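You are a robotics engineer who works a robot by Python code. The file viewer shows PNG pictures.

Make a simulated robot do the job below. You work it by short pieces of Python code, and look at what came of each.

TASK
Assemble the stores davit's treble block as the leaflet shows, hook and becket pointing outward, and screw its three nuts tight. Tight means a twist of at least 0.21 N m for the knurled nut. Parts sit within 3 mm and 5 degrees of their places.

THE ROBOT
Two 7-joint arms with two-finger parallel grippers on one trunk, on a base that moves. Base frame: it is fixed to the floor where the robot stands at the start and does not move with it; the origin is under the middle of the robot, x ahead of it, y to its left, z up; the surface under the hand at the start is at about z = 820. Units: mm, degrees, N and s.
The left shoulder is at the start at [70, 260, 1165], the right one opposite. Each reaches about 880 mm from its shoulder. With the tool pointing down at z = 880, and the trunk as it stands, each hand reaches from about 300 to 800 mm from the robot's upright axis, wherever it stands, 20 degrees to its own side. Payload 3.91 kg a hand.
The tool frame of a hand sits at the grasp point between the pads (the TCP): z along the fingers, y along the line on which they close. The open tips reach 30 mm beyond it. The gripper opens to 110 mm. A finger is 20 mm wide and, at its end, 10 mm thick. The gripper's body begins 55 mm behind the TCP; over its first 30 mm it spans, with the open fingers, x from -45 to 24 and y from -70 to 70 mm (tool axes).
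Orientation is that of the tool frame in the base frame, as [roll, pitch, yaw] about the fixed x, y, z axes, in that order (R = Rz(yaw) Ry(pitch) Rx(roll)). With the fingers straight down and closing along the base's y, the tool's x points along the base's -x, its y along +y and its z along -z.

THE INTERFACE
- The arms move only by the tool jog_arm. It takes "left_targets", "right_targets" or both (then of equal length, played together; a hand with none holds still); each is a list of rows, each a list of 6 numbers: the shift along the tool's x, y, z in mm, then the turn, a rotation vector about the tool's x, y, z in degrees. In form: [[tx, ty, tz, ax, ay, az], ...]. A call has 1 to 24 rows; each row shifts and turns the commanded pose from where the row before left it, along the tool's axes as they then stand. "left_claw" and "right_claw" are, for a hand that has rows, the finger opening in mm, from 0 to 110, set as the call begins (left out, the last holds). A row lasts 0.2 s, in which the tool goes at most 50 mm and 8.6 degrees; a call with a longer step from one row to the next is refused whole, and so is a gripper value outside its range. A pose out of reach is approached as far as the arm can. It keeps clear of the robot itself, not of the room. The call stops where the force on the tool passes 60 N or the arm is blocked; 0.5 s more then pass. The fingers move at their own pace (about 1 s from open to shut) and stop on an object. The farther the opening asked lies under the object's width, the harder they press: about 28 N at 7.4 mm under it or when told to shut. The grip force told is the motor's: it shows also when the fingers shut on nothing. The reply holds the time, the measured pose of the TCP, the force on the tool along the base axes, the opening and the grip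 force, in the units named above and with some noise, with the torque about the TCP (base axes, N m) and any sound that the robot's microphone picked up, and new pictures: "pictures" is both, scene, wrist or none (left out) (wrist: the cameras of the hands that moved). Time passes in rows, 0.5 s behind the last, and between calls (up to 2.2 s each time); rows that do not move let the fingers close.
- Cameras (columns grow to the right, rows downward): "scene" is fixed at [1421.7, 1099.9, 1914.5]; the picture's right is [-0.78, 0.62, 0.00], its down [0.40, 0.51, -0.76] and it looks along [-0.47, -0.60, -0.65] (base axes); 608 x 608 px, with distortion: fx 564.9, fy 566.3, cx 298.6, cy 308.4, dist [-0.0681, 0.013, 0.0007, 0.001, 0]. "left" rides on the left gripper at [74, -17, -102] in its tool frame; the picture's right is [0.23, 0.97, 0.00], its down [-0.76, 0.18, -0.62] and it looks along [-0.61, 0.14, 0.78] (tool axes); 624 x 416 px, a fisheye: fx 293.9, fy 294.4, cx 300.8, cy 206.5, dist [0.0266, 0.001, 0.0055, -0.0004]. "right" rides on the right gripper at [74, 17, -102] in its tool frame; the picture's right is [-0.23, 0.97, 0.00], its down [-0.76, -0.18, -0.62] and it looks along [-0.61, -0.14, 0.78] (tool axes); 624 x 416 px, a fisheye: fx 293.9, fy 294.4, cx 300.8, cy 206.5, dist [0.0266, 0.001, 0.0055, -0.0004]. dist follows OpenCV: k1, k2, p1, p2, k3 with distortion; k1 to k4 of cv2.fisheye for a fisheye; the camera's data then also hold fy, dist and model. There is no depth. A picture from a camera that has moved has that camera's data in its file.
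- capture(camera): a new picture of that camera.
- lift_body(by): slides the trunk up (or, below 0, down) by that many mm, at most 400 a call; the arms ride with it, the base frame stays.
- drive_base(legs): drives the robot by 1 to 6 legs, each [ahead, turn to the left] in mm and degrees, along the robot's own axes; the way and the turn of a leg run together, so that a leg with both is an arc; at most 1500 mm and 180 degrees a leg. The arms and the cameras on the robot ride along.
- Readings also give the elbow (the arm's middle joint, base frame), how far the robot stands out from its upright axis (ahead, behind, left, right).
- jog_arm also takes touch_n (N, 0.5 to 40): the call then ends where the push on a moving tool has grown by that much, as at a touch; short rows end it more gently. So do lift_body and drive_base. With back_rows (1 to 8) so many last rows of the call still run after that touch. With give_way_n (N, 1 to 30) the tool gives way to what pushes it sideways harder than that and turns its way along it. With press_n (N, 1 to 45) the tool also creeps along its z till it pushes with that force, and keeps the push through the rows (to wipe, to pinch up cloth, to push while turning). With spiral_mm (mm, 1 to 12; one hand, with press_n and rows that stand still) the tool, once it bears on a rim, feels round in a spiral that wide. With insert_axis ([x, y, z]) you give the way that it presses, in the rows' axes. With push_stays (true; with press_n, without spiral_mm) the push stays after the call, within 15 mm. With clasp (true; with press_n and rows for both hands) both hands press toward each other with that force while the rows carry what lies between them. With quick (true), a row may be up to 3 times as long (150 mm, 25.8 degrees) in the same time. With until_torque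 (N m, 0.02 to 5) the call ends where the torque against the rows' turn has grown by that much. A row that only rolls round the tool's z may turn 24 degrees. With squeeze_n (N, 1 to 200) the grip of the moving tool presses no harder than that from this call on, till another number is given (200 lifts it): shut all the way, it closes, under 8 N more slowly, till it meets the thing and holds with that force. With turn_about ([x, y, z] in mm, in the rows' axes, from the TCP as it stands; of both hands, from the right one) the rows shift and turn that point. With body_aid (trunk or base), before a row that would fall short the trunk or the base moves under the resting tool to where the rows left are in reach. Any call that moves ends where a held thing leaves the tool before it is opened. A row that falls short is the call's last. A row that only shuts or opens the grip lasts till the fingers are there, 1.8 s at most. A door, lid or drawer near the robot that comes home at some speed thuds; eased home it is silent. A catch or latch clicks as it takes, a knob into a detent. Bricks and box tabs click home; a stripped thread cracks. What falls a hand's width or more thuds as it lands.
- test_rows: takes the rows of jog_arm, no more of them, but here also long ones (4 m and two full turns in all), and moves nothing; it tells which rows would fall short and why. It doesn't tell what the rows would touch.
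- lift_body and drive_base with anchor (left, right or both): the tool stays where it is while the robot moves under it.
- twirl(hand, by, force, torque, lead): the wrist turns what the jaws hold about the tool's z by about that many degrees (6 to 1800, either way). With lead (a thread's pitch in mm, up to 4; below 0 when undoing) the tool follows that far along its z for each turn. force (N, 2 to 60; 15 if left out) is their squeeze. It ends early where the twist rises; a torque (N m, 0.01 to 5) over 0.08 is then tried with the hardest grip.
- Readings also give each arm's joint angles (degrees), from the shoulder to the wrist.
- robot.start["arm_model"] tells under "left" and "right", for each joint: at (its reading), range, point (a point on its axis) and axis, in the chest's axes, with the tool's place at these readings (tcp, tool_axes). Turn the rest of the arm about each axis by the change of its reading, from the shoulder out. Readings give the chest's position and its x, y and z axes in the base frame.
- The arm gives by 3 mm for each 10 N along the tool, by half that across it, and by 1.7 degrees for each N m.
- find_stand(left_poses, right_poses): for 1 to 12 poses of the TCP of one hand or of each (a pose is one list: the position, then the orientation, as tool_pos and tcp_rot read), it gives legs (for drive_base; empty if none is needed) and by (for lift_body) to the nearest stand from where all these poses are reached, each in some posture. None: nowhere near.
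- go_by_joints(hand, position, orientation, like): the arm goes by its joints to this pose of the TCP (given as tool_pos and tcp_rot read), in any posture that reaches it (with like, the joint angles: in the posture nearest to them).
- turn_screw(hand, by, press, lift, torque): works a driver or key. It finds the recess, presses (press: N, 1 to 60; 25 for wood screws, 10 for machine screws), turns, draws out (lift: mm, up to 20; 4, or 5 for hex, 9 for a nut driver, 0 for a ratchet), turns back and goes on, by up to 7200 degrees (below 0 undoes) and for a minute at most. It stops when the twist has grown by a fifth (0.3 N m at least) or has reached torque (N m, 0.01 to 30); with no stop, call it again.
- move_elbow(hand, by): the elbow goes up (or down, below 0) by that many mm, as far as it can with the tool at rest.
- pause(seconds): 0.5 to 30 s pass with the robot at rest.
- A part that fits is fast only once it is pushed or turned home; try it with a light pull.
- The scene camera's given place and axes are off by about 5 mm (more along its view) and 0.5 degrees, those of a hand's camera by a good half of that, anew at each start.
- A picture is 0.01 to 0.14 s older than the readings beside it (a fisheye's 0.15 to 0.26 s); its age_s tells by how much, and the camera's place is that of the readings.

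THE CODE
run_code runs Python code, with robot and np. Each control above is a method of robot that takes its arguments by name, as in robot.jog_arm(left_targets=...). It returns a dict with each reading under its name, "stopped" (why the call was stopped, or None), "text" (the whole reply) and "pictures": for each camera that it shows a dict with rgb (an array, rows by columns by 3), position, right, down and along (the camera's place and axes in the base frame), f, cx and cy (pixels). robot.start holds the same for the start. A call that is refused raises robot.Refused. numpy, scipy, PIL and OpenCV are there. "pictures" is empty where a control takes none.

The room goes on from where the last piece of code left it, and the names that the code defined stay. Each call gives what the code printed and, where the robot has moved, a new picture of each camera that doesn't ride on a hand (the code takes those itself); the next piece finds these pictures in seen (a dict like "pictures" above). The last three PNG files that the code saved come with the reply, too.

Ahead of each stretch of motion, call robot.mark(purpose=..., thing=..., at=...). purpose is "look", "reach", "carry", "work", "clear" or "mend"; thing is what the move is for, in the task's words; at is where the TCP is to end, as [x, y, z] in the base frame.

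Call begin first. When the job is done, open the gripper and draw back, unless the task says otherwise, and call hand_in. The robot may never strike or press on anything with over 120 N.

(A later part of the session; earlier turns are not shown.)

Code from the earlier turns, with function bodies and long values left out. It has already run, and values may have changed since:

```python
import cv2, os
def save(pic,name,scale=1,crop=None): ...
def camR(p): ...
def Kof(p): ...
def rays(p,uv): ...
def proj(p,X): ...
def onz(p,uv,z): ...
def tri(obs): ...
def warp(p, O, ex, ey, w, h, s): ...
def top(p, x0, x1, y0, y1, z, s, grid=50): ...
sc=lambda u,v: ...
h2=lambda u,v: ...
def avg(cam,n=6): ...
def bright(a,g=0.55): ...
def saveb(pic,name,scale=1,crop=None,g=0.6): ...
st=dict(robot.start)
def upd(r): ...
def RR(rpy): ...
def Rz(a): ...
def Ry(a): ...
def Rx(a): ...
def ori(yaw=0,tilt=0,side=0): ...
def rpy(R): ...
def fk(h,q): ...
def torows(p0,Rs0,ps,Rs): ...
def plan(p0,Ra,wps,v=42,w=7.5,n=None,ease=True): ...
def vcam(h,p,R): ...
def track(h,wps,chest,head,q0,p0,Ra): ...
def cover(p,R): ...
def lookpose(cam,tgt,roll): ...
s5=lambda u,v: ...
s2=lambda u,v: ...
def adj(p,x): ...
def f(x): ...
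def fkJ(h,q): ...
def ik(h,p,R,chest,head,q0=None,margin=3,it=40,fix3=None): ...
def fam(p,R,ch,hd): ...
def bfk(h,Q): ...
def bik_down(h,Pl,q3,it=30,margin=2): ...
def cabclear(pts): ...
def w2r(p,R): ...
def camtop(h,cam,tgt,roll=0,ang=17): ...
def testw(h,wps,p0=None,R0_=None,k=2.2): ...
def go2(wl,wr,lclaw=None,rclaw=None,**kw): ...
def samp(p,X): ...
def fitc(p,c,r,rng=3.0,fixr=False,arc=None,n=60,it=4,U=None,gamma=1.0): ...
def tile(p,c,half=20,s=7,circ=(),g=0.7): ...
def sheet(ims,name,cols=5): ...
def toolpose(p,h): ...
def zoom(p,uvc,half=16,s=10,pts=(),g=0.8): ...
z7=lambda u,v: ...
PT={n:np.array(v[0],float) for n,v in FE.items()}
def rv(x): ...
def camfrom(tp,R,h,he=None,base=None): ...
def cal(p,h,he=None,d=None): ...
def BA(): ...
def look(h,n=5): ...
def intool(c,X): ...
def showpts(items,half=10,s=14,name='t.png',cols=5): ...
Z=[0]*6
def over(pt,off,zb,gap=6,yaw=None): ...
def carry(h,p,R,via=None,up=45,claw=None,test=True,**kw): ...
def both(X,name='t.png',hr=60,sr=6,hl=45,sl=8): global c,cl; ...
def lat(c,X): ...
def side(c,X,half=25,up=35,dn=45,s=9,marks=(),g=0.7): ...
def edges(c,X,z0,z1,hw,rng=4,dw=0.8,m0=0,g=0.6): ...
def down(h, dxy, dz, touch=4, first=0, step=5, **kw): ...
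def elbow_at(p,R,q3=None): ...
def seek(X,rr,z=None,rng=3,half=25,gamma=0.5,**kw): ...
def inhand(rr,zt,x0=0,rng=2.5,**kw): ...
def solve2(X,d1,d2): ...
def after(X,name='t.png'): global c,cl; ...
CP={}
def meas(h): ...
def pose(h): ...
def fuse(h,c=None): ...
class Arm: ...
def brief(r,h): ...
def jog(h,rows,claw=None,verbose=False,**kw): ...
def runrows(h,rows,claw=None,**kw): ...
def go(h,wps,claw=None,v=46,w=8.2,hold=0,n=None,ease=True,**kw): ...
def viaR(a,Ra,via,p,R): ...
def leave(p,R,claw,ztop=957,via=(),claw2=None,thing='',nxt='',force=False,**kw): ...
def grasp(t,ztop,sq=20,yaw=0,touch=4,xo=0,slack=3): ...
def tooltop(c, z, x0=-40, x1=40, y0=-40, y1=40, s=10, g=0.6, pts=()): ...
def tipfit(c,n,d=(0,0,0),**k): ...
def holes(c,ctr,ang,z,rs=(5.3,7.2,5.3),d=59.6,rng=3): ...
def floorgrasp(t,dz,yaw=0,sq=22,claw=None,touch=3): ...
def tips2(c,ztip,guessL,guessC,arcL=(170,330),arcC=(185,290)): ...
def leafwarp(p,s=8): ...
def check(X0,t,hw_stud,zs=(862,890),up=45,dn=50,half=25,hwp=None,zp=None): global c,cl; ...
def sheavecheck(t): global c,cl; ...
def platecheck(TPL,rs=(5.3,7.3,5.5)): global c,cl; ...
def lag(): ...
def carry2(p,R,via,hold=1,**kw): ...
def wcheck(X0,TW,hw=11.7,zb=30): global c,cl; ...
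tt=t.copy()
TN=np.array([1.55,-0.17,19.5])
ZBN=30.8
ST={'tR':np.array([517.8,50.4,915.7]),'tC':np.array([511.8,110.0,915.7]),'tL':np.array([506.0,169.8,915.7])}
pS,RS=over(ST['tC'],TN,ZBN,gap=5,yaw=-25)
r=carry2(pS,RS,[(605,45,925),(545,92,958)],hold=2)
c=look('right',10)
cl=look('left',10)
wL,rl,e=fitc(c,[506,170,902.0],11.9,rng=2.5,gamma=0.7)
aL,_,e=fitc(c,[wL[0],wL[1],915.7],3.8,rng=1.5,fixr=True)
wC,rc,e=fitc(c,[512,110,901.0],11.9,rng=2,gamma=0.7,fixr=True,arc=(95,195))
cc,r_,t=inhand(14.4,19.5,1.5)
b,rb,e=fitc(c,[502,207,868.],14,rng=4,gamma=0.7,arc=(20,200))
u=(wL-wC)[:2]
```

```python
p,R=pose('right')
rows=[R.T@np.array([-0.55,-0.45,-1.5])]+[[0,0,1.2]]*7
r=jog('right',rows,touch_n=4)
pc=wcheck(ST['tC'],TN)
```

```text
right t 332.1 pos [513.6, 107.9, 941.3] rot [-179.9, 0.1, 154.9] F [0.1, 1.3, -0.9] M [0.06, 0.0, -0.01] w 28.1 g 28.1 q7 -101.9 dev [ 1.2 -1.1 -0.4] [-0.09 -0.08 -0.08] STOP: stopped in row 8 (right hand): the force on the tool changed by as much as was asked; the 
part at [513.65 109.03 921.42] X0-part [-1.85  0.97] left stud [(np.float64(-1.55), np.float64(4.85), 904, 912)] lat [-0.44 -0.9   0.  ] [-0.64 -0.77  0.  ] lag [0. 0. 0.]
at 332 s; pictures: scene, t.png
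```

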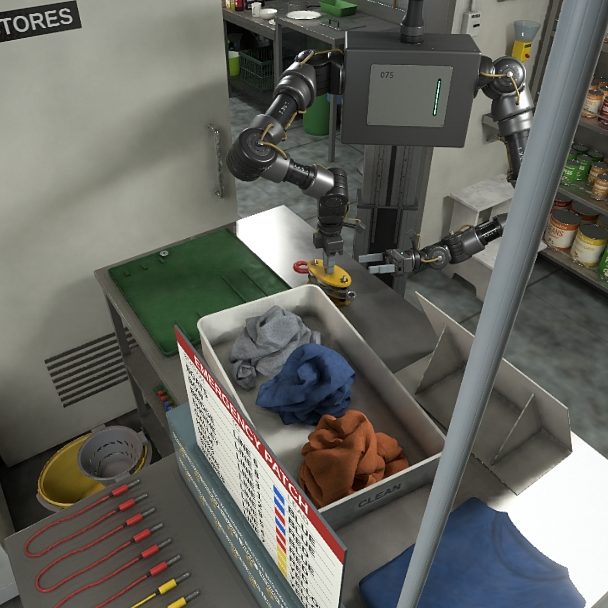

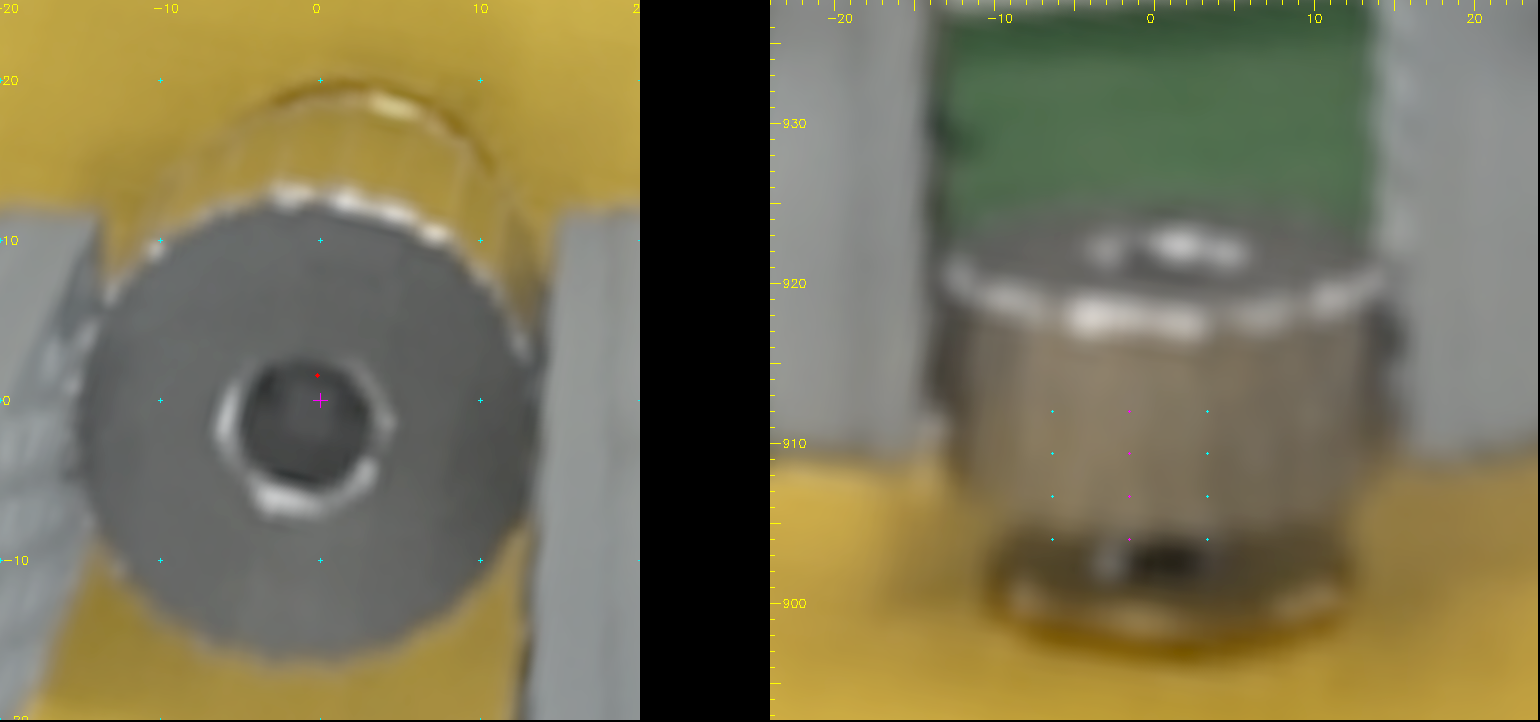

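```python
robot.mark(purpose='work',thing='first knurled nut',at=[512.,110.,933.])
def nutz(X0,name='t.png',extra=()):
    global c,cl
    c=look('right',8); cl=look('left',8)
    sheet([tooltop(c,c['tp'][2]-19.5,-20,25,-25,25,14),side(cl,X0,26,up=20,dn=25,s=14)]+list(extra),name)
cl0=cl
rows=[[0,0,0,0,0,12]]+[[0,0,0,0,0,24]]*10+[[0,0,0,0,0,12]]
try:
    r=jog('right',rows,press_n=3,turn_about=[1.55,-0.17,25],until_torque=0.15)
    print(r['text'][-900:])
    nutz(ST['tC'],extra=[side(cl0,ST['tC'],26,up=20,dn=25,s=14)])
except robot.Refused as e: print('refused',e)
```

```text
right t 335.1 pos [512.5, 111.4, 939.0] rot [-179.9, 0.1, -109.1] F [-0.6, 3.7, -0.5] M [0.03, 0.02, 0.01] w 28.1 g 28.0 q7 160.6 dev [-1.8  3.2 -2.1] [ 0.11 -0.1  -0.08] STOP: None
tool_pos: [390.5, 172.8, 909.9]
left_tcp_rot: [-90.7, -69.8, -119.1]
left_wrist_force: [0.1, 0.0, 0.1]
left_moment: [-0.01, -0.01, -0.01]
left_gripper_width: 110.0
left_finger_force: 0.0
left_joint angles: [27.8, 22.6, -108.2, 88.4, 30.2, 17.3, -167.6]
left_elbow: [21.5, 425.0, 1070.3]
right_tool_pos: [512.5, 111.4, 939.0]
right_tcp_rot: [-179.9, 0.1, -109.1]
right_wrist_force: [-0.6, 3.7, -0.5]
right_moment: [0.03, 0.02, 0.01]
right_gripper_width: 28.1
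right_finger_force: 28.0
right_joint angles: [68.0, 29.1, -107.1, 123.9, -77.2, -31.5, 160.6]
right_elbow: [713.7, 3.6, 1257.9]
right joints allow a turn about the tool's z of: [10.0, -330.0]
trunk travel left (down, up): [-903.0, 37.0]
robot x, y, heading: [143.4, 0.2, 47.5]
stands out: [461.0, 284.0, 456.0, 489.0]
chest position: [145.4, 0.3, 1393.5]
chest axes: [[0.6762, 0.7367, -0.0004], [-0.7367, 0.6762, -0.0004], [0.0, 0.0006, 1.0]]
at 335 s; pictures: scene
```

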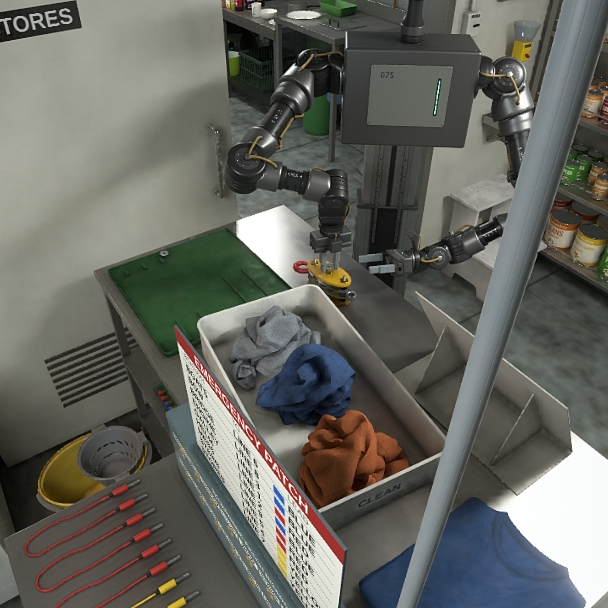

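```python
print(r['text'][:500])
nutz(ST['tC'],'v.png',extra=[side(cl0,ST['tC'],26,up=20,dn=25,s=14)]); print(c['tp'])
cc,r_,t=inhand(14.4,19.5,1.5)
```

```text
time_s: 335.1
left_tool_pos: [390.5, 172.8, 909.9]
left_tcp_rot: [-90.7, -69.8, -119.1]
left_wrist_force: [0.1, 0.0, 0.1]
left_moment: [-0.01, -0.01, -0.01]
left_gripper_width: 110.0
left_finger_force: 0.0
left_joint angles: [27.8, 22.6, -108.2, 88.4, 30.2, 17.3, -167.6]
left_elbow: [21.5, 425.0, 1070.3]
right_tool_pos: [512.5, 111.4, 939.0]
right_tcp_rot: [-179.9, 0.1, -109.1]
right_wrist_force: [-0.6, 3.7, -0.5]
right_moment: [0.03, 0.02, 0.01]
right_gripper_width: 28.1
right_finger_force: 28.
[512.59 111.69 938.97]
in hand [ 1.41 -0.3  19.5 ] r 13.9 e 0.17
at 335 s; pictures: none, as the robot has not moved
```

```python
def nutz(X0,name='t.png',old=None):
    global c,cl
    c=look('right',8); cl=look('left',8)
    ims=[tooltop(c,c['tp'][2]-19.5,-20,25,-25,25,11),side(cl,X0,26,up=20,dn=25,s=11)]
    if old is not None: ims.append(side(old,X0,26,up=20,dn=25,s=11))
    sheet(ims,name)
nutz(ST['tC'],old=cl0)
```

```text
at 335 s; pictures: t.png
```

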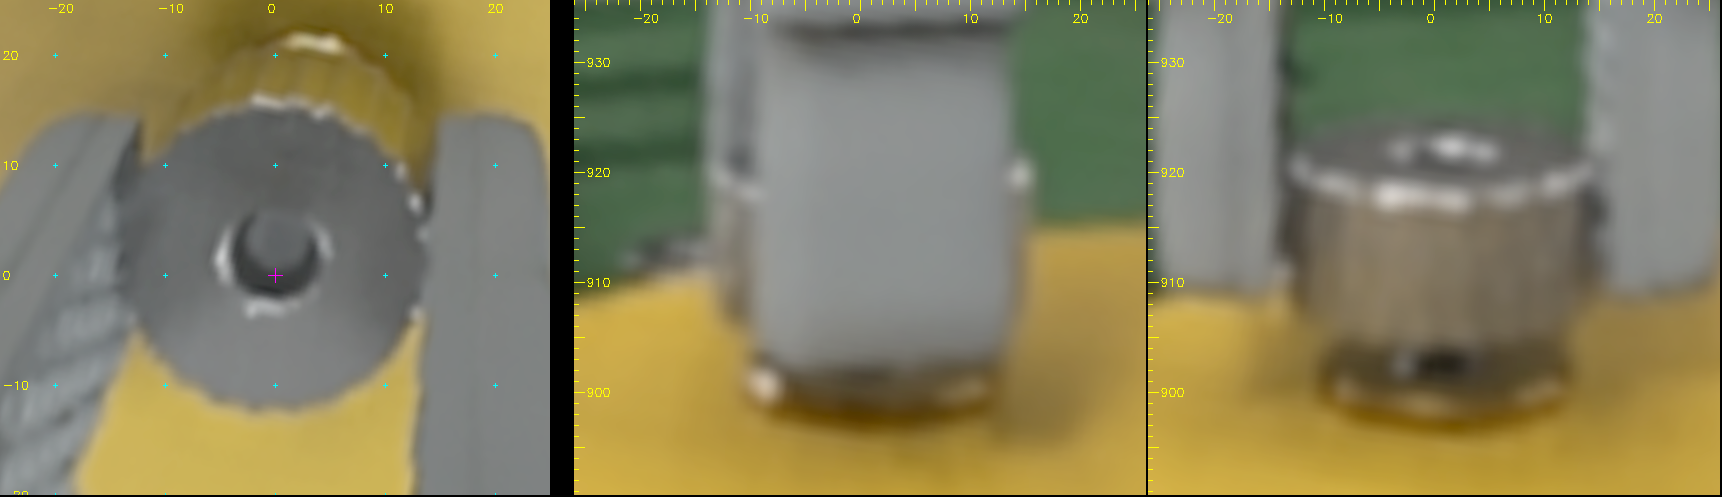

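```python
rows=[[0.9,-0.2,0],[0,0,0,0,0,-12]]+[[0,0,0,0,0,-24]]*10+[[0,0,0,0,0,-12]]
r=jog('right',rows,claw=37)
nutz(ST['tC'],old=cl0); print(c['tp'])
cc,r_,t=inhand(14.4,19.5,0.5)
a,ra,e=fitc(c,cc,4.0,rng=1.5,gamma=0.5); print(intool(c,a),ra,e)
```

```text
right t 338.4 pos [513.4, 109.3, 939.2] rot [-180.0, -0.1, 155.0] F [-0.1, -0.3, 0.2] M [0.0, 0.04, -0.01] w 37.1 g 0.0 q7 -102.8 dev [ 0.2 -1.1  0.4] [ 0.06  0.14 -0.02] STOP: None
[511.74 109.56 939.59]
in hand [-0.71 -0.34 19.5 ] r 13.75 e 0.12
[-0.26 -0.24 19.5 ] 3.9480702955297153 0.07453807979007857
at 338 s; pictures: scene, t.png
```

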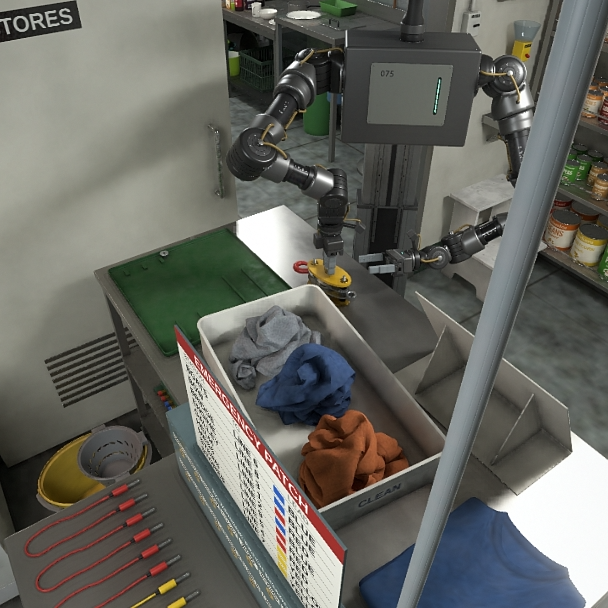

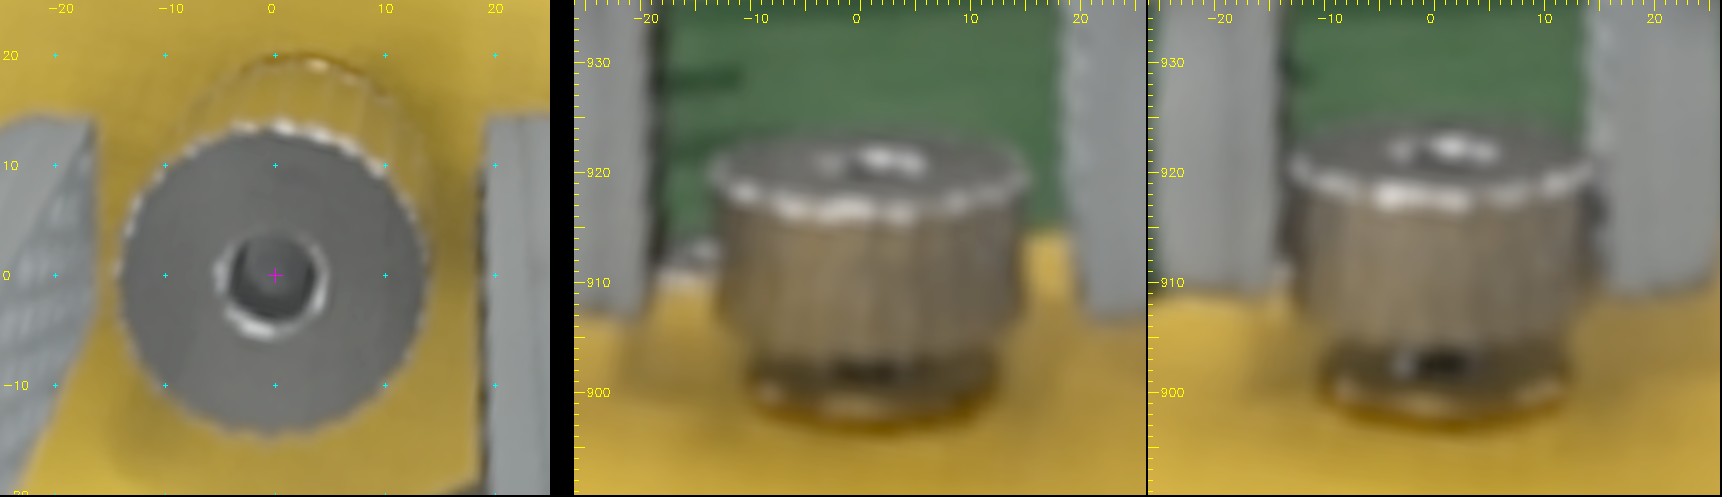

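```python
cl0=cl
r=robot.twirl(hand='right',by=1800,force=15,lead=1.25); upd(r); CP.pop('right',None)
print([k for k in r.keys() if not k.startswith('left')]); print(r['text'][:700]); brief(r,'right')
nutz(ST['tC'],old=cl0); print(c['tp'])
```

```text
['stopped', 'text', 'time_s', 'right_tool_pos', 'right_tcp_rot', 'right_wrist_force', 'right_mean force', 'right_moment', 'right_gripper_width', 'right_finger_force', 'right_joint angles', 'right_elbow', 'trunk travel left (down, up)', 'robot x, y, heading', 'stands out', 'chest position', 'chest axes', 'fingers rolled', 'strokes', 'pictures']
time_s: 396.9
left_tool_pos: [390.6, 172.5, 909.9]
left_tcp_rot: [-90.7, -69.8, -118.9]
left_wrist_force: [0.3, 0.2, -0.3]
left_mean force: [-0.1, 0.18, -0.11]
left_moment: [-0.01, 0.02, 0.01]
left_gripper_width: 110.0
left_finger_force: 0.1
left_joint angles: [27.6, 22.4, -108.1, 87.7, 30.3, 17.8, -167.4]
left_elbow: [21.6, 423.8, 1074.3]
right_tool_pos: [512.8, 109.0, 934.1]
right_tcp_rot: [-179.9, 0.0, -95.1]
right_wrist_force: [0.0, 0.5, 0.0]
right_mean force: [0.05, -0.04, -0.6]
right_moment: [0.0, 0.0, -0.05]
right_gripper_width: 43.7
right_finger_force: 0.1
right_joint angles: [61.3, 30.4, -98.7, 122.4, -83.8, -33.3, 144.7]
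right_elbow: [706.6, -18.4, 1224.3]
trunk travel left (down, 
right t 396.9 pos [512.8, 109.0, 934.1] rot [-179.9, 0.0, -95.1] F [0.0, 0.5, 0.0] M [0.0, 0.0, -0.05] w 43.7 g 0.1 q7 144.7 dev [ 0.2 -1.1  0.4] [ 0.06  0.14 -0.02] STOP: None
[513.13 110.95 933.9 ]
at 397 s; pictures: scene, t.png
```

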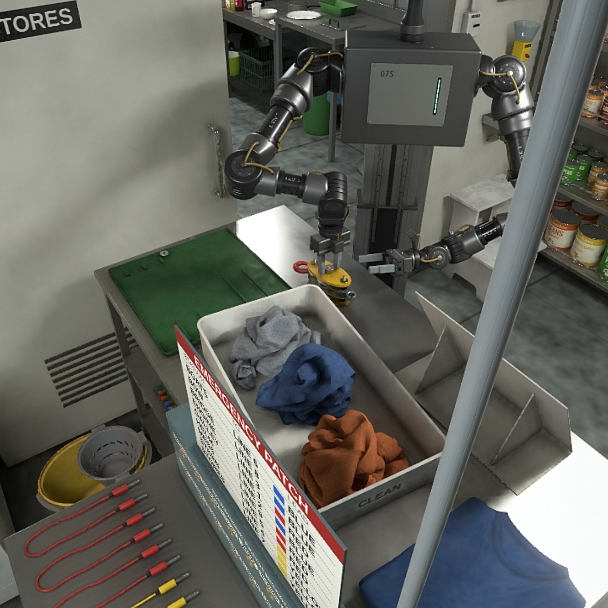

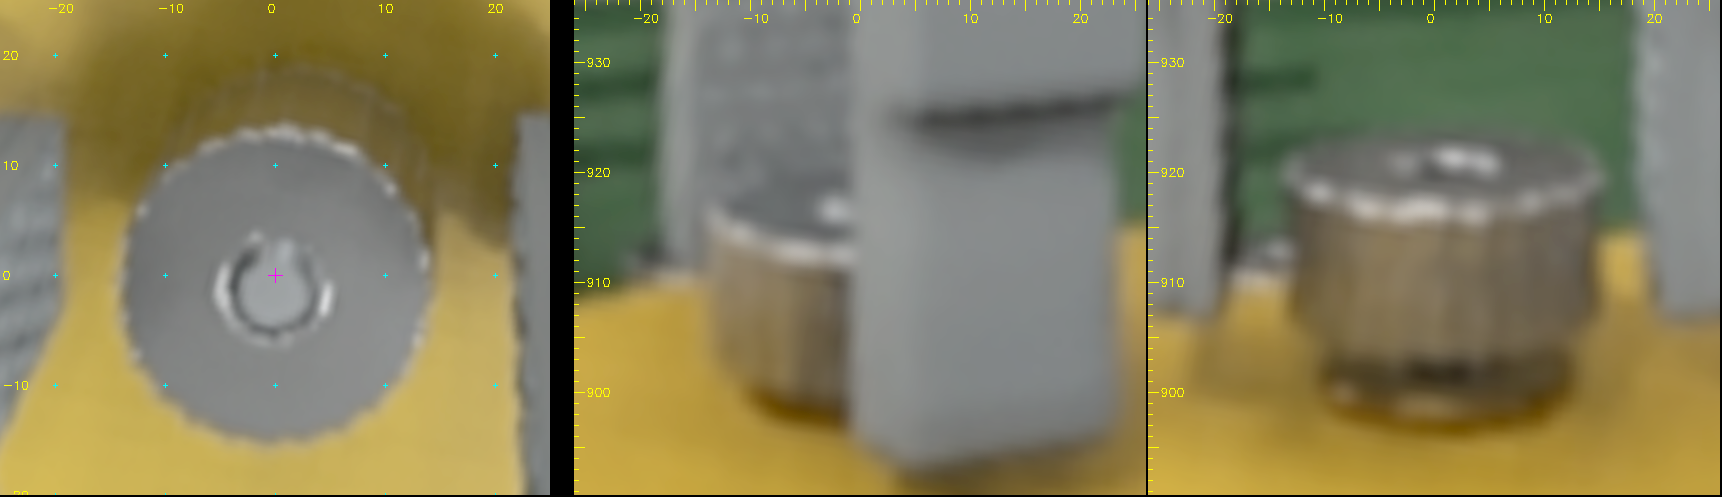

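```python
print(r['text'][600:]); print(r['fingers rolled'],r['strokes'])
save(c,'a.png',1.5)
sheet([side(cl,PT['tC'],90,up=25,dn=95,s=5),side(cl0,PT['tC'],90,up=25,dn=95,s=5)],'t.png')
```

```text
.4, -98.7, 122.4, -83.8, -33.3, 144.7]
right_elbow: [706.6, -18.4, 1224.3]
trunk travel left (down, up): [-907.0, 33.0]
robot x, y, heading: [143.3, 0.2, 47.5]
stands out: [443.0, 284.0, 454.0, 492.0]
chest position: [146.2, 0.0, 1396.3]
chest axes: [[0.6762, 0.7367, -0.0002], [-0.7367, 0.6762, 0.0], [0.0001, 0.0001, 1.0]]
fingers rolled: 1150.0
strokes: 7
1150.0 7
at 397 s; pictures: a.png, t.png
```

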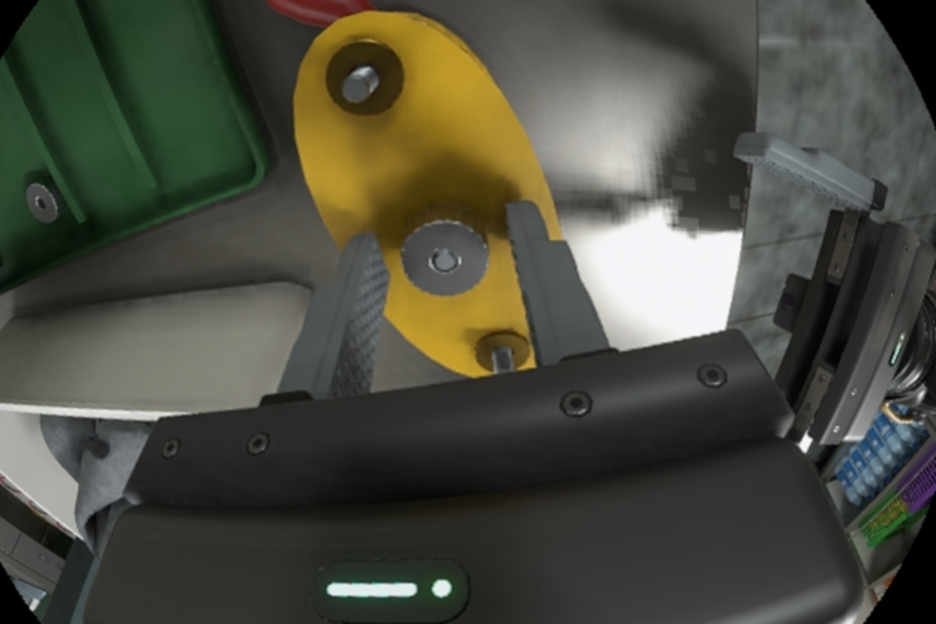

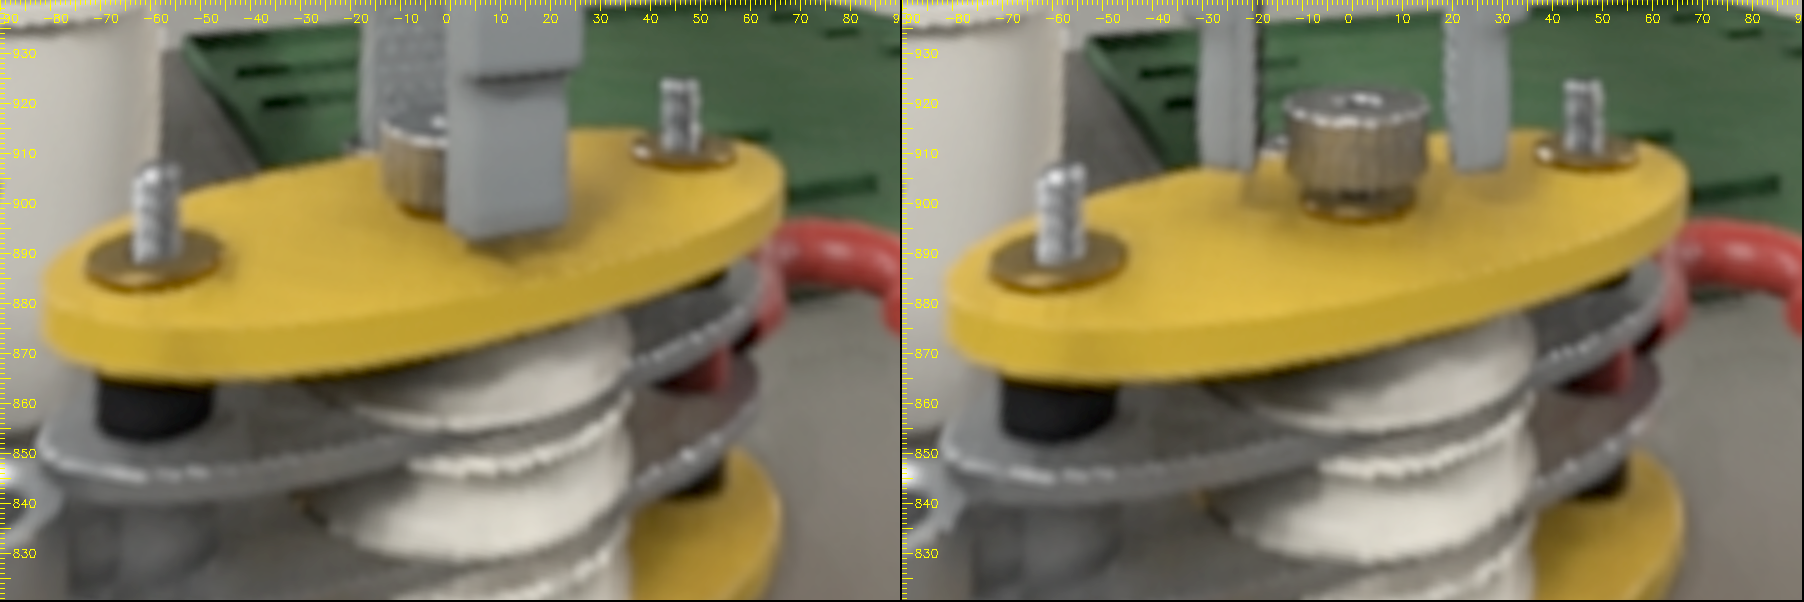

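```python
def rollrows(a,m=24):
    n=int(np.ceil(abs(a)/m))+1; w=np.ones(n); w[0]=w[-1]=0.5
    if n<=2: w=np.ones(1)
    return [[0,0,0,0,0,float(a*x/w.sum())] for x in w]
c=look('right'); CP['right']=[(meas('right')[0]+c['tp'])/2,meas('right')[1],1]
cl0=cl
r=jog('right',rollrows(-264),claw=37); print(r['right_joint angles'])
nutz(ST['tC'],old=cl0); print(c['tp'])
cc,r_,t=inhand(14.4,19.5,0.0)
a,ra,e=fitc(c,cc,4.0,rng=1.5,gamma=0.5); print(intool(c,a),ra,e)
```

```text
right t 399.6 pos [512.5, 108.8, 933.8] rot [179.9, 0.1, 169.0] F [-0.3, -0.2, 0.0] M [-0.02, -0.04, -0.02] w 36.9 g 0.0 q7 -117.0 dev [-0.5 -0.8 -0.2] [0.08 0.02 0.01] STOP: None
[78.0, 24.2, -125.1, 123.3, -60.6, -30.4, -117.0]
[512.35 109.58 933.71]
in hand [-1.51 -0.33 19.5 ] r 13.78 e 0.15
[-1.43  0.3  19.5 ] 4.6355267991295435 0.2008241376981057
at 400 s; pictures: scene, t.png
```

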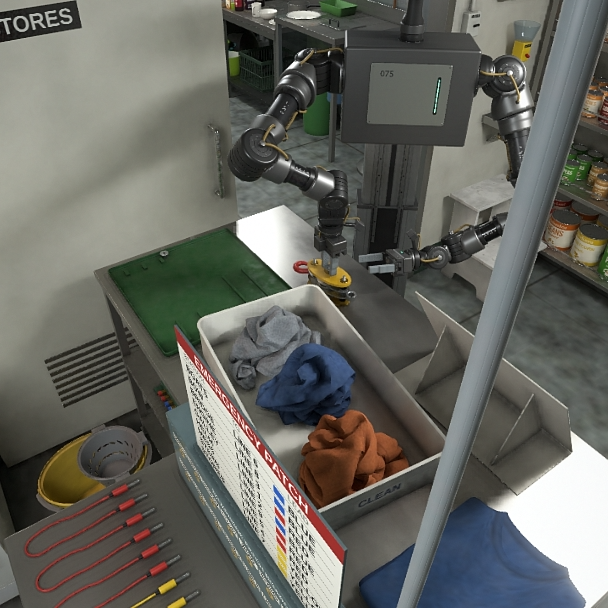

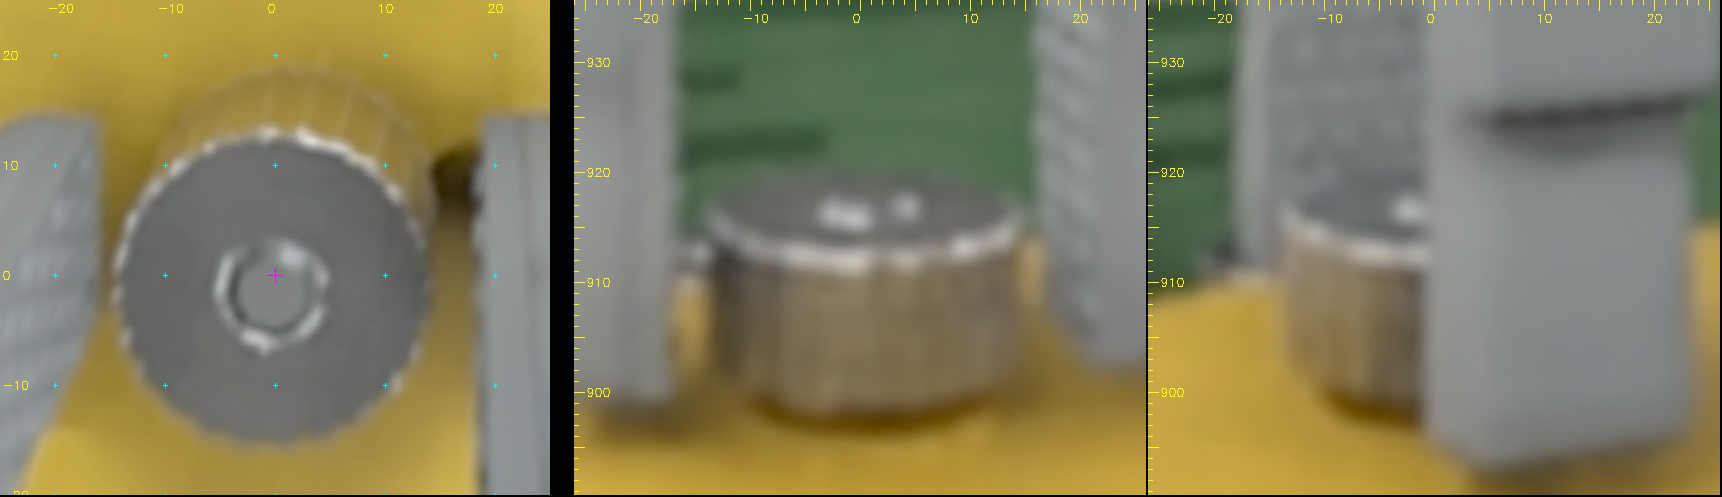

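```python
cl0=cl
r=jog('right',[[-0.5,0,0.3],Z],claw=0,squeeze_n=16); m0=r['right_moment']; q0=r['right_joint angles'][6]
r=jog('right',rollrows(276,13),press_n=2,until_torque=0.09); print(r['stopped'],'turned',r['right_joint angles'][6]-q0, r['right_joint angles'])
nutz(ST['tC'],old=cl0); print(c['tp'])
```

```text
right t 401.0 pos [512.5, 110.3, 933.0] rot [179.9, 0.0, 169.0] F [0.3, -0.2, 0.2] M [-0.01, -0.02, 0.03] w 27.5 g 16.5 q7 -117.3 dev [-0.1  0.7 -0.7] [ 0.04  0.05 -0.03] STOP: None
right t 404.0 pos [512.5, 110.8, 932.5] rot [-180.0, 0.2, 37.9] F [-0.1, 0.8, 1.1] M [0.01, 0.0, 0.03] w 27.2 g 13.5 q7 12.2 dev [-0.5  0.7 -0.5] [  0.05   0.14 144.97] STOP: stopped in row 13 (right hand): the torque grew by the amount asked; the commanded pose is
stopped in row 13 (right hand): the torque grew by the amount asked; the commanded pose is now the measured one turned 129.5 [71.6, 27.7, -114.8, 122.5, -69.6, -31.3, 12.2]
[512.88 110.26 933.09]
at 404 s; pictures: scene, t.png
```

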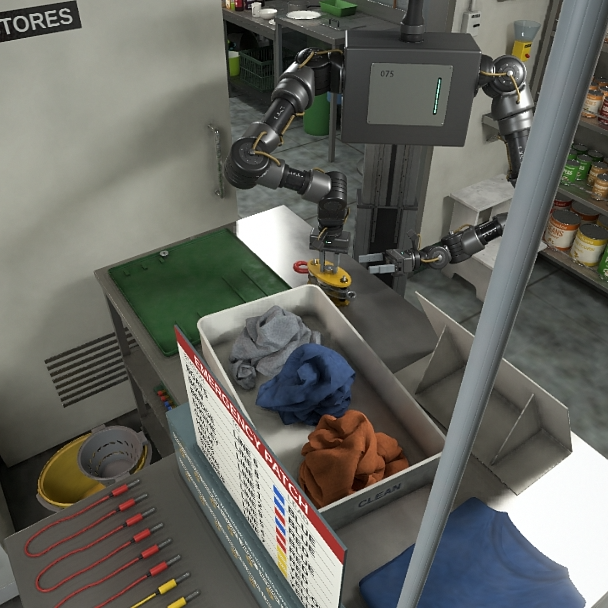

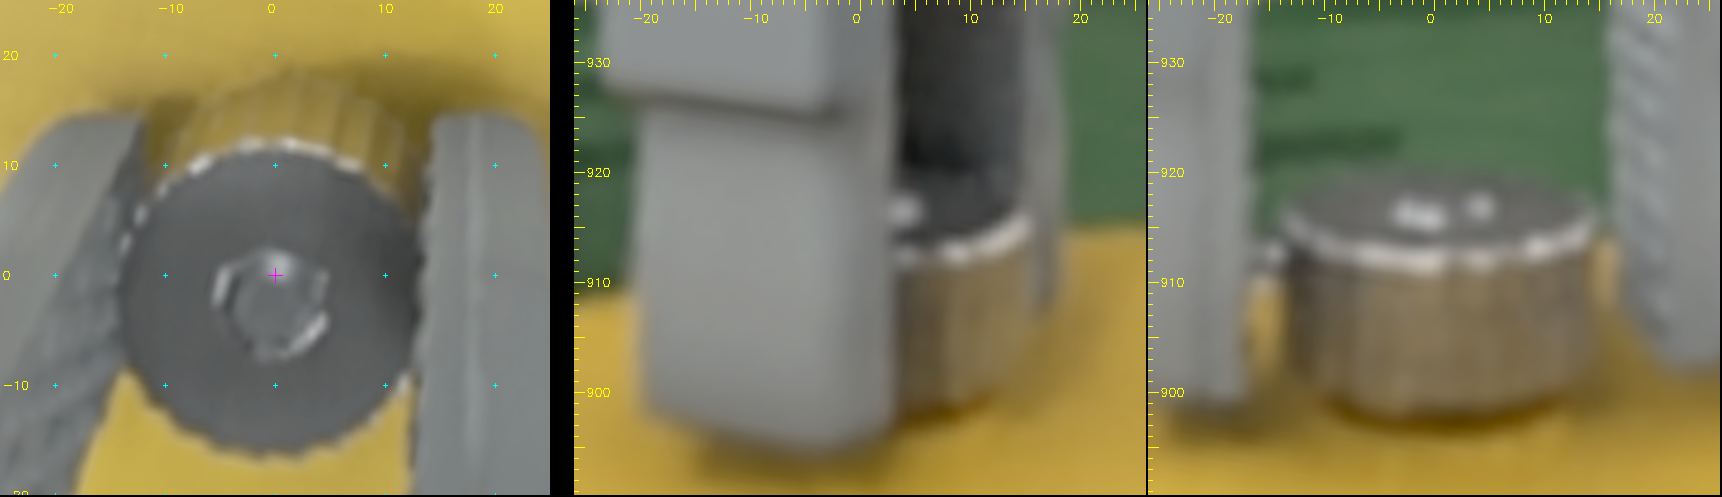

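```python
cl0=cl; c0=c
r=jog('right',[Z,Z,Z],claw=0,squeeze_n=200); q0=r['right_joint angles'][6]
r=jog('right',[[0,0,0,0,0,2]]*18,until_torque=0.30); print(r['stopped'],'turned',r['right_joint angles'][6]-q0)
c=look('right',8); cl=look('left',8)
sheet([side(cl,PT['tC'],90,up=25,dn=95,s=5),side(cl0,PT['tC'],90,up=25,dn=95,s=5),tile(c,np.array([512,110,900.]),75,4),tile(c0,np.array([512,110,900.]),75,4)],'t.png',cols=2)
```

```text
right t 404.7 pos [512.5, 110.8, 932.5] rot [-180.0, 0.2, 37.9] F [-0.7, -0.4, 0.6] M [-0.01, -0.01, 0.02] w 27.1 g 27.3 q7 12.2 dev [-0.  0. -0.] [-0.    0.    0.01] STOP: None
right t 405.5 pos [512.8, 110.7, 932.5] rot [-180.0, 0.1, 37.7] F [-0.2, 0.1, -0.1] M [0.03, -0.03, -0.03] w 27.1 g 27.6 q7 12.4 dev [ 0.3 -0.1 -0. ] [ 0.1   0.02 35.8 ] STOP: stopped in row 2 (right hand): the torque grew by the amount asked; the commanded pose is 
stopped in row 2 (right hand): the torque grew by the amount asked; the commanded pose is now the measured one turned 0.20000000000000107
at 406 s; pictures: scene, t.png
```

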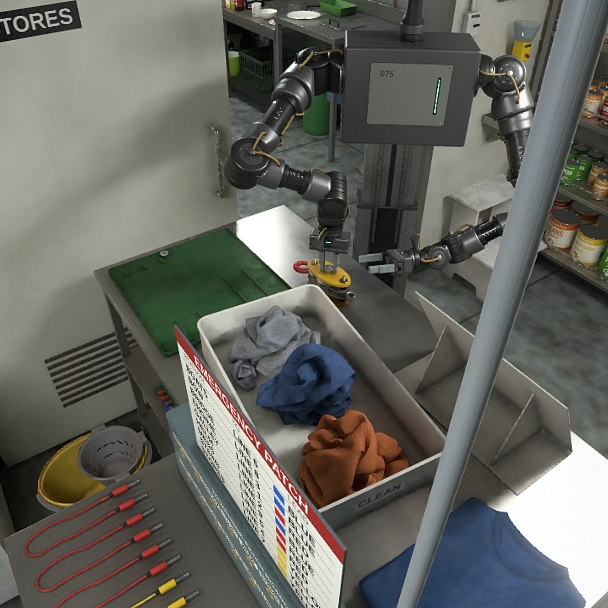

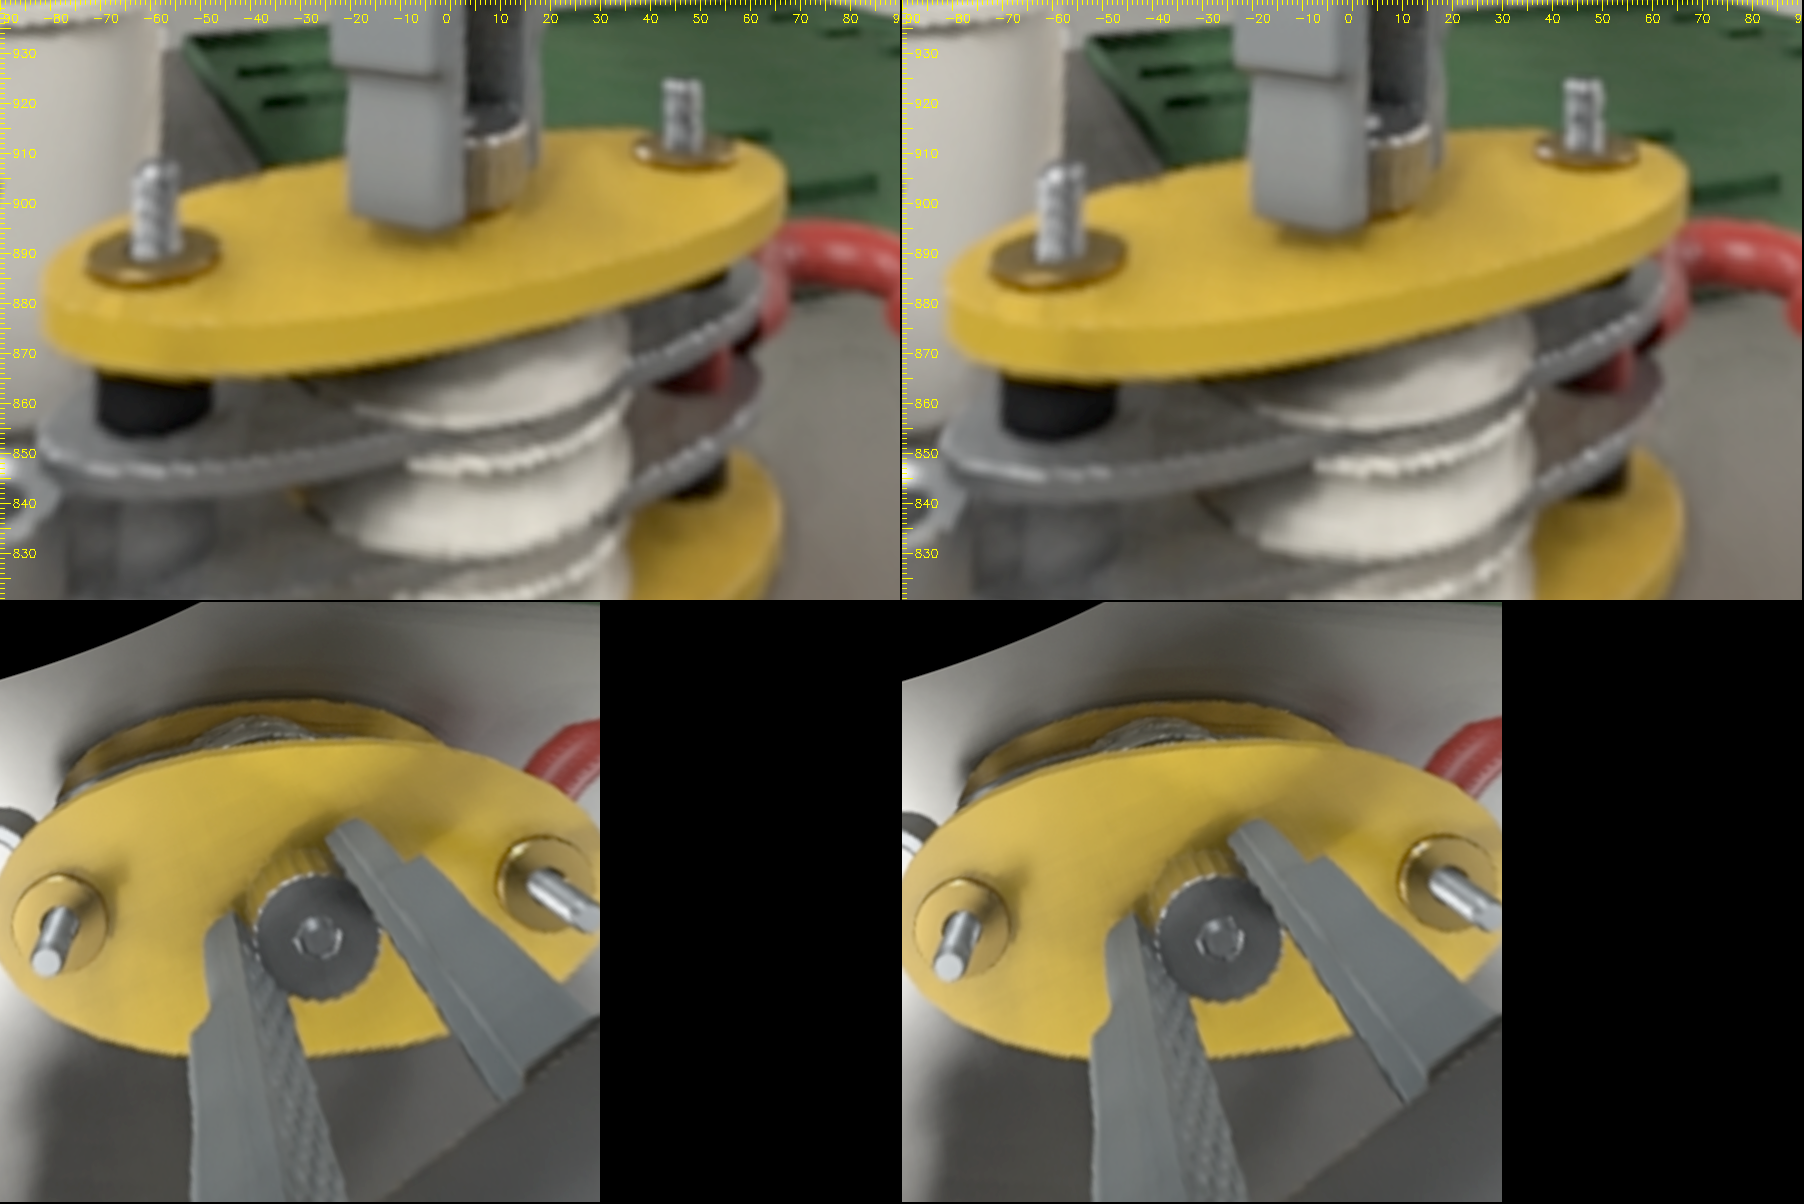

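```python
q0=st['right_joint angles'][6]
r=jog('right',[[0,0,0,0,0,0.4],[0,0,0,0,0,0.4],Z,Z]); print('turned',r['right_joint angles'][6]-q0, r.get('right_mean force'))
for k in range(3):
    x=robot.capture(camera='left'); print({kk:x[kk] for kk in x if 'moment' in kk})
```

```text
right t 406.4 pos [512.8, 110.7, 932.5] rot [179.9, 0.1, 37.1] F [2.1, -2.0, 1.8] M [0.04, 0.01, 0.03] w 27.1 g 27.4 q7 13.1 dev [0.  0.6 0.3] [-0.01 -0.06  0.14] STOP: None
turned 0.6999999999999993 [1.18, -1.67, 0.66]
{}
{}
{}
at 406 s; pictures: scene
```

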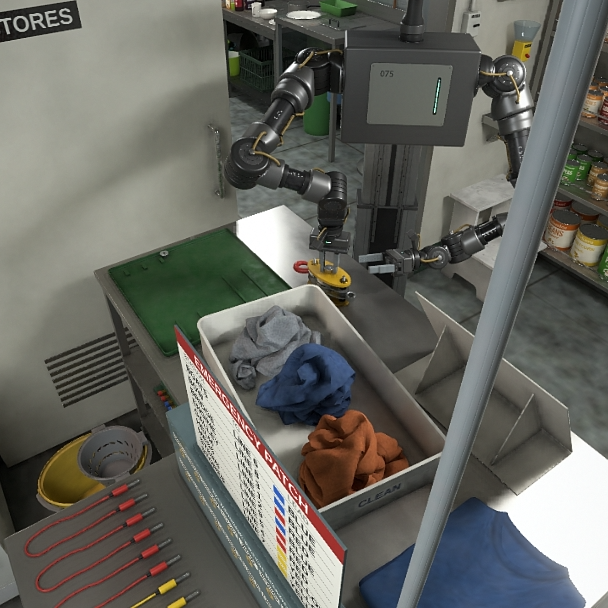

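```python
c1=c; cl1=cl
c=look('right',12); cl=look('left',12)
def shift(a,b,X,half=14):
    u,v=proj(a,np.array(X,float))[0]; u=int(u);v=int(v)
    A=a['rgb'][v-half:v+half,u-half:u+half].astype(np.float32).mean(2); B=b['rgb'][v-half:v+half,u-half:u+half].astype(np.float32).mean(2)
    W=np.eye(2,3,dtype=np.float32)
    try: cc_,W=cv2.findTransformECC(A,B,W,cv2.MOTION_TRANSLATION,(3,100,1e-6),None,3)
    except Exception as e: return None
    return W[:,2].round(2),round(cc_,3)
for nm,(a,b) in {'c0->c1':(c0,c1),'c1->c':(c1,c)}.items():
    print(nm,'tL',shift(a,b,[506,170,905]),'tR',shift(a,b,[518,50,905]),'nut',shift(a,b,[512,110,915]),'hook',shift(a,b,[543,15,860]))
for nm,(a,b) in {'cl0->cl1':(cl0,cl1),'cl1->cl':(cl1,cl)}.items():
    print(nm,'tL',shift(a,b,[506,170,905]),'tR',shift(a,b,[518,50,905]),'becket',shift(a,b,[502,200,865]),'hook',shift(a,b,[520,0,860]))
print(cl['position'])
save(c,'a.png',2)
```

```text
c0->c1 tL (array([-0.03, -0.97], dtype=float32), 0.987) tR (array([-0.48,  0.28], dtype=float32), 0.972) nut (array([-0.08, -0.23], dtype=float32), 0.971) hook (array([-0.64,  0.78], dtype=float32), 0.993)
c1->c tL (array([-0.1 ,  1.08], dtype=float32), 0.993) tR (array([ 0.45, -0.88], dtype=float32), 0.971) nut (array([-0.1 ,  0.03], dtype=float32), 0.99) hook (array([ 0.57, -1.19], dtype=float32), 0.975)
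cl0->cl1 tL (array([-0.56, -0.22], dtype=float32), 0.98) tR (array([0.33, 0.03], dtype=float32), 0.977) becket (array([-0.78, -0.76], dtype=float32), 0.993) hook (array([0.51, 0.01], dtype=float32), 0.988)
cl1->cl tL (array([-0.37,  0.14], dtype=float32), 0.944) tR (array([-0.1 ,  0.01], dtype=float32), 0.994) becket (array([-0.26,  0.17], dtype=float32), 0.983) hook (array([-0.15, -0.06], dtype=float32), 0.99)
[301.14 211.75 981.02]
at 406 s; pictures: a.png
```

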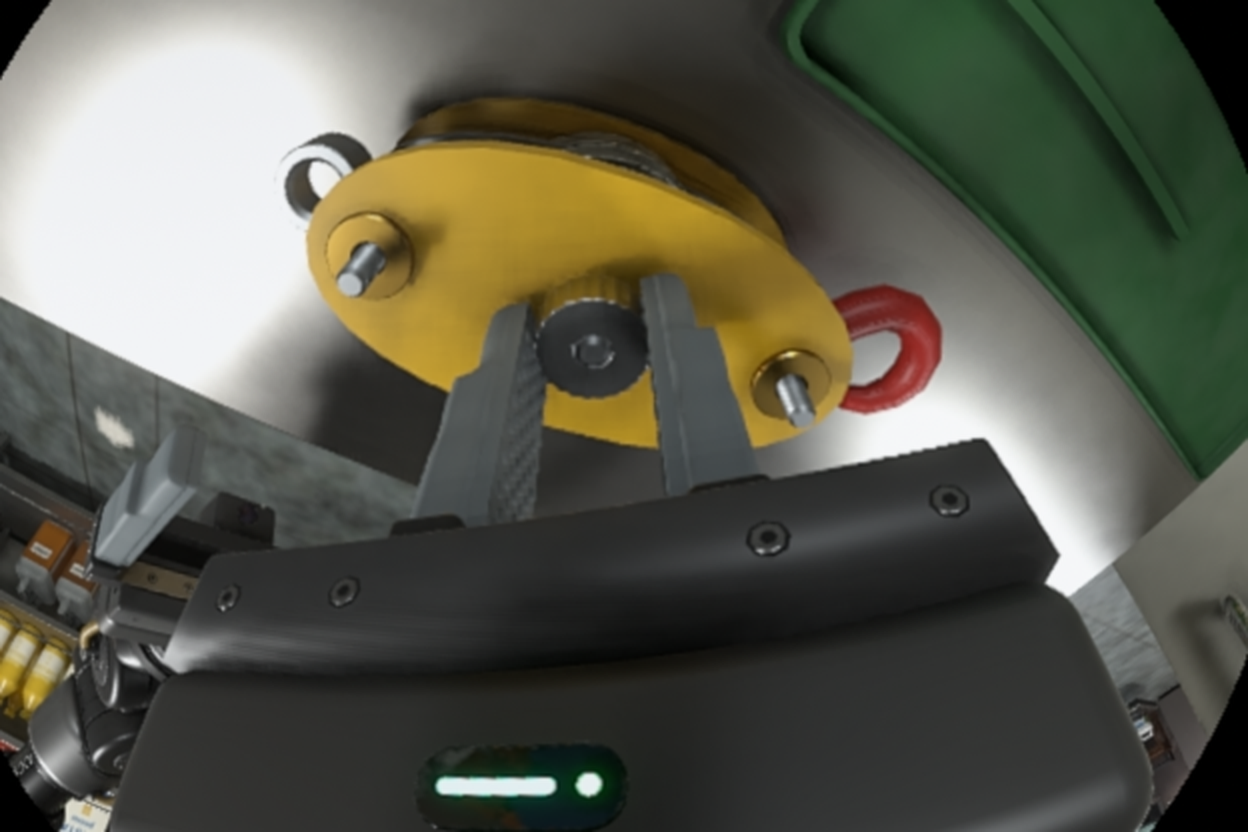

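```python
def rotrep(a,b,al,bl):
    print(' right: tL',shift(a,b,[506,170,905]),'tR',shift(a,b,[518,50,905]),'nut',shift(a,b,[512,110,915]))
    print(' left: tL',shift(al,bl,[506,170,905]),'tR',shift(al,bl,[518,50,905]),'becket',shift(al,bl,[502,200,865]),'hook',shift(al,bl,[520,0,860]))
c1=c; cl1=cl; q0=st['right_joint angles'][6]
r=jog('right',[Z,Z,Z]+[[0,0,0,0,0,0.8]]*3+[Z],press_n=10); print('turned',r['right_joint angles'][6]-q0, r.get('right_mean force'))
c=look('right',12); cl=look('left',12); rotrep(c1,c,cl1,cl)
```

```text
right t 408.0 pos [512.6, 110.7, 933.5] rot [179.8, 0.1, 35.7] F [3.1, -3.0, 13.1] M [-0.08, -0.03, 0.53] w 27.1 g 27.1 q7 14.6 dev [-0.2  0.8 -0.1] [-0.1  -0.16  1.17] STOP: None
turned 1.5 None
 right: tL (array([-0.21,  2.02], dtype=float32), 0.986) tR (array([ 0.94, -1.4 ], dtype=float32), 0.99) nut (array([0.23, 0.08], dtype=float32), 0.973)
 left: tL (array([-0.34,  0.07], dtype=float32), 0.959) tR (array([-0.42,  0.07], dtype=float32), 0.957) becket (array([-0.35,  0.11], dtype=float32), 0.982) hook (array([-0.33,  0.08], dtype=float32), 0.951)
at 408 s; pictures: scene
```

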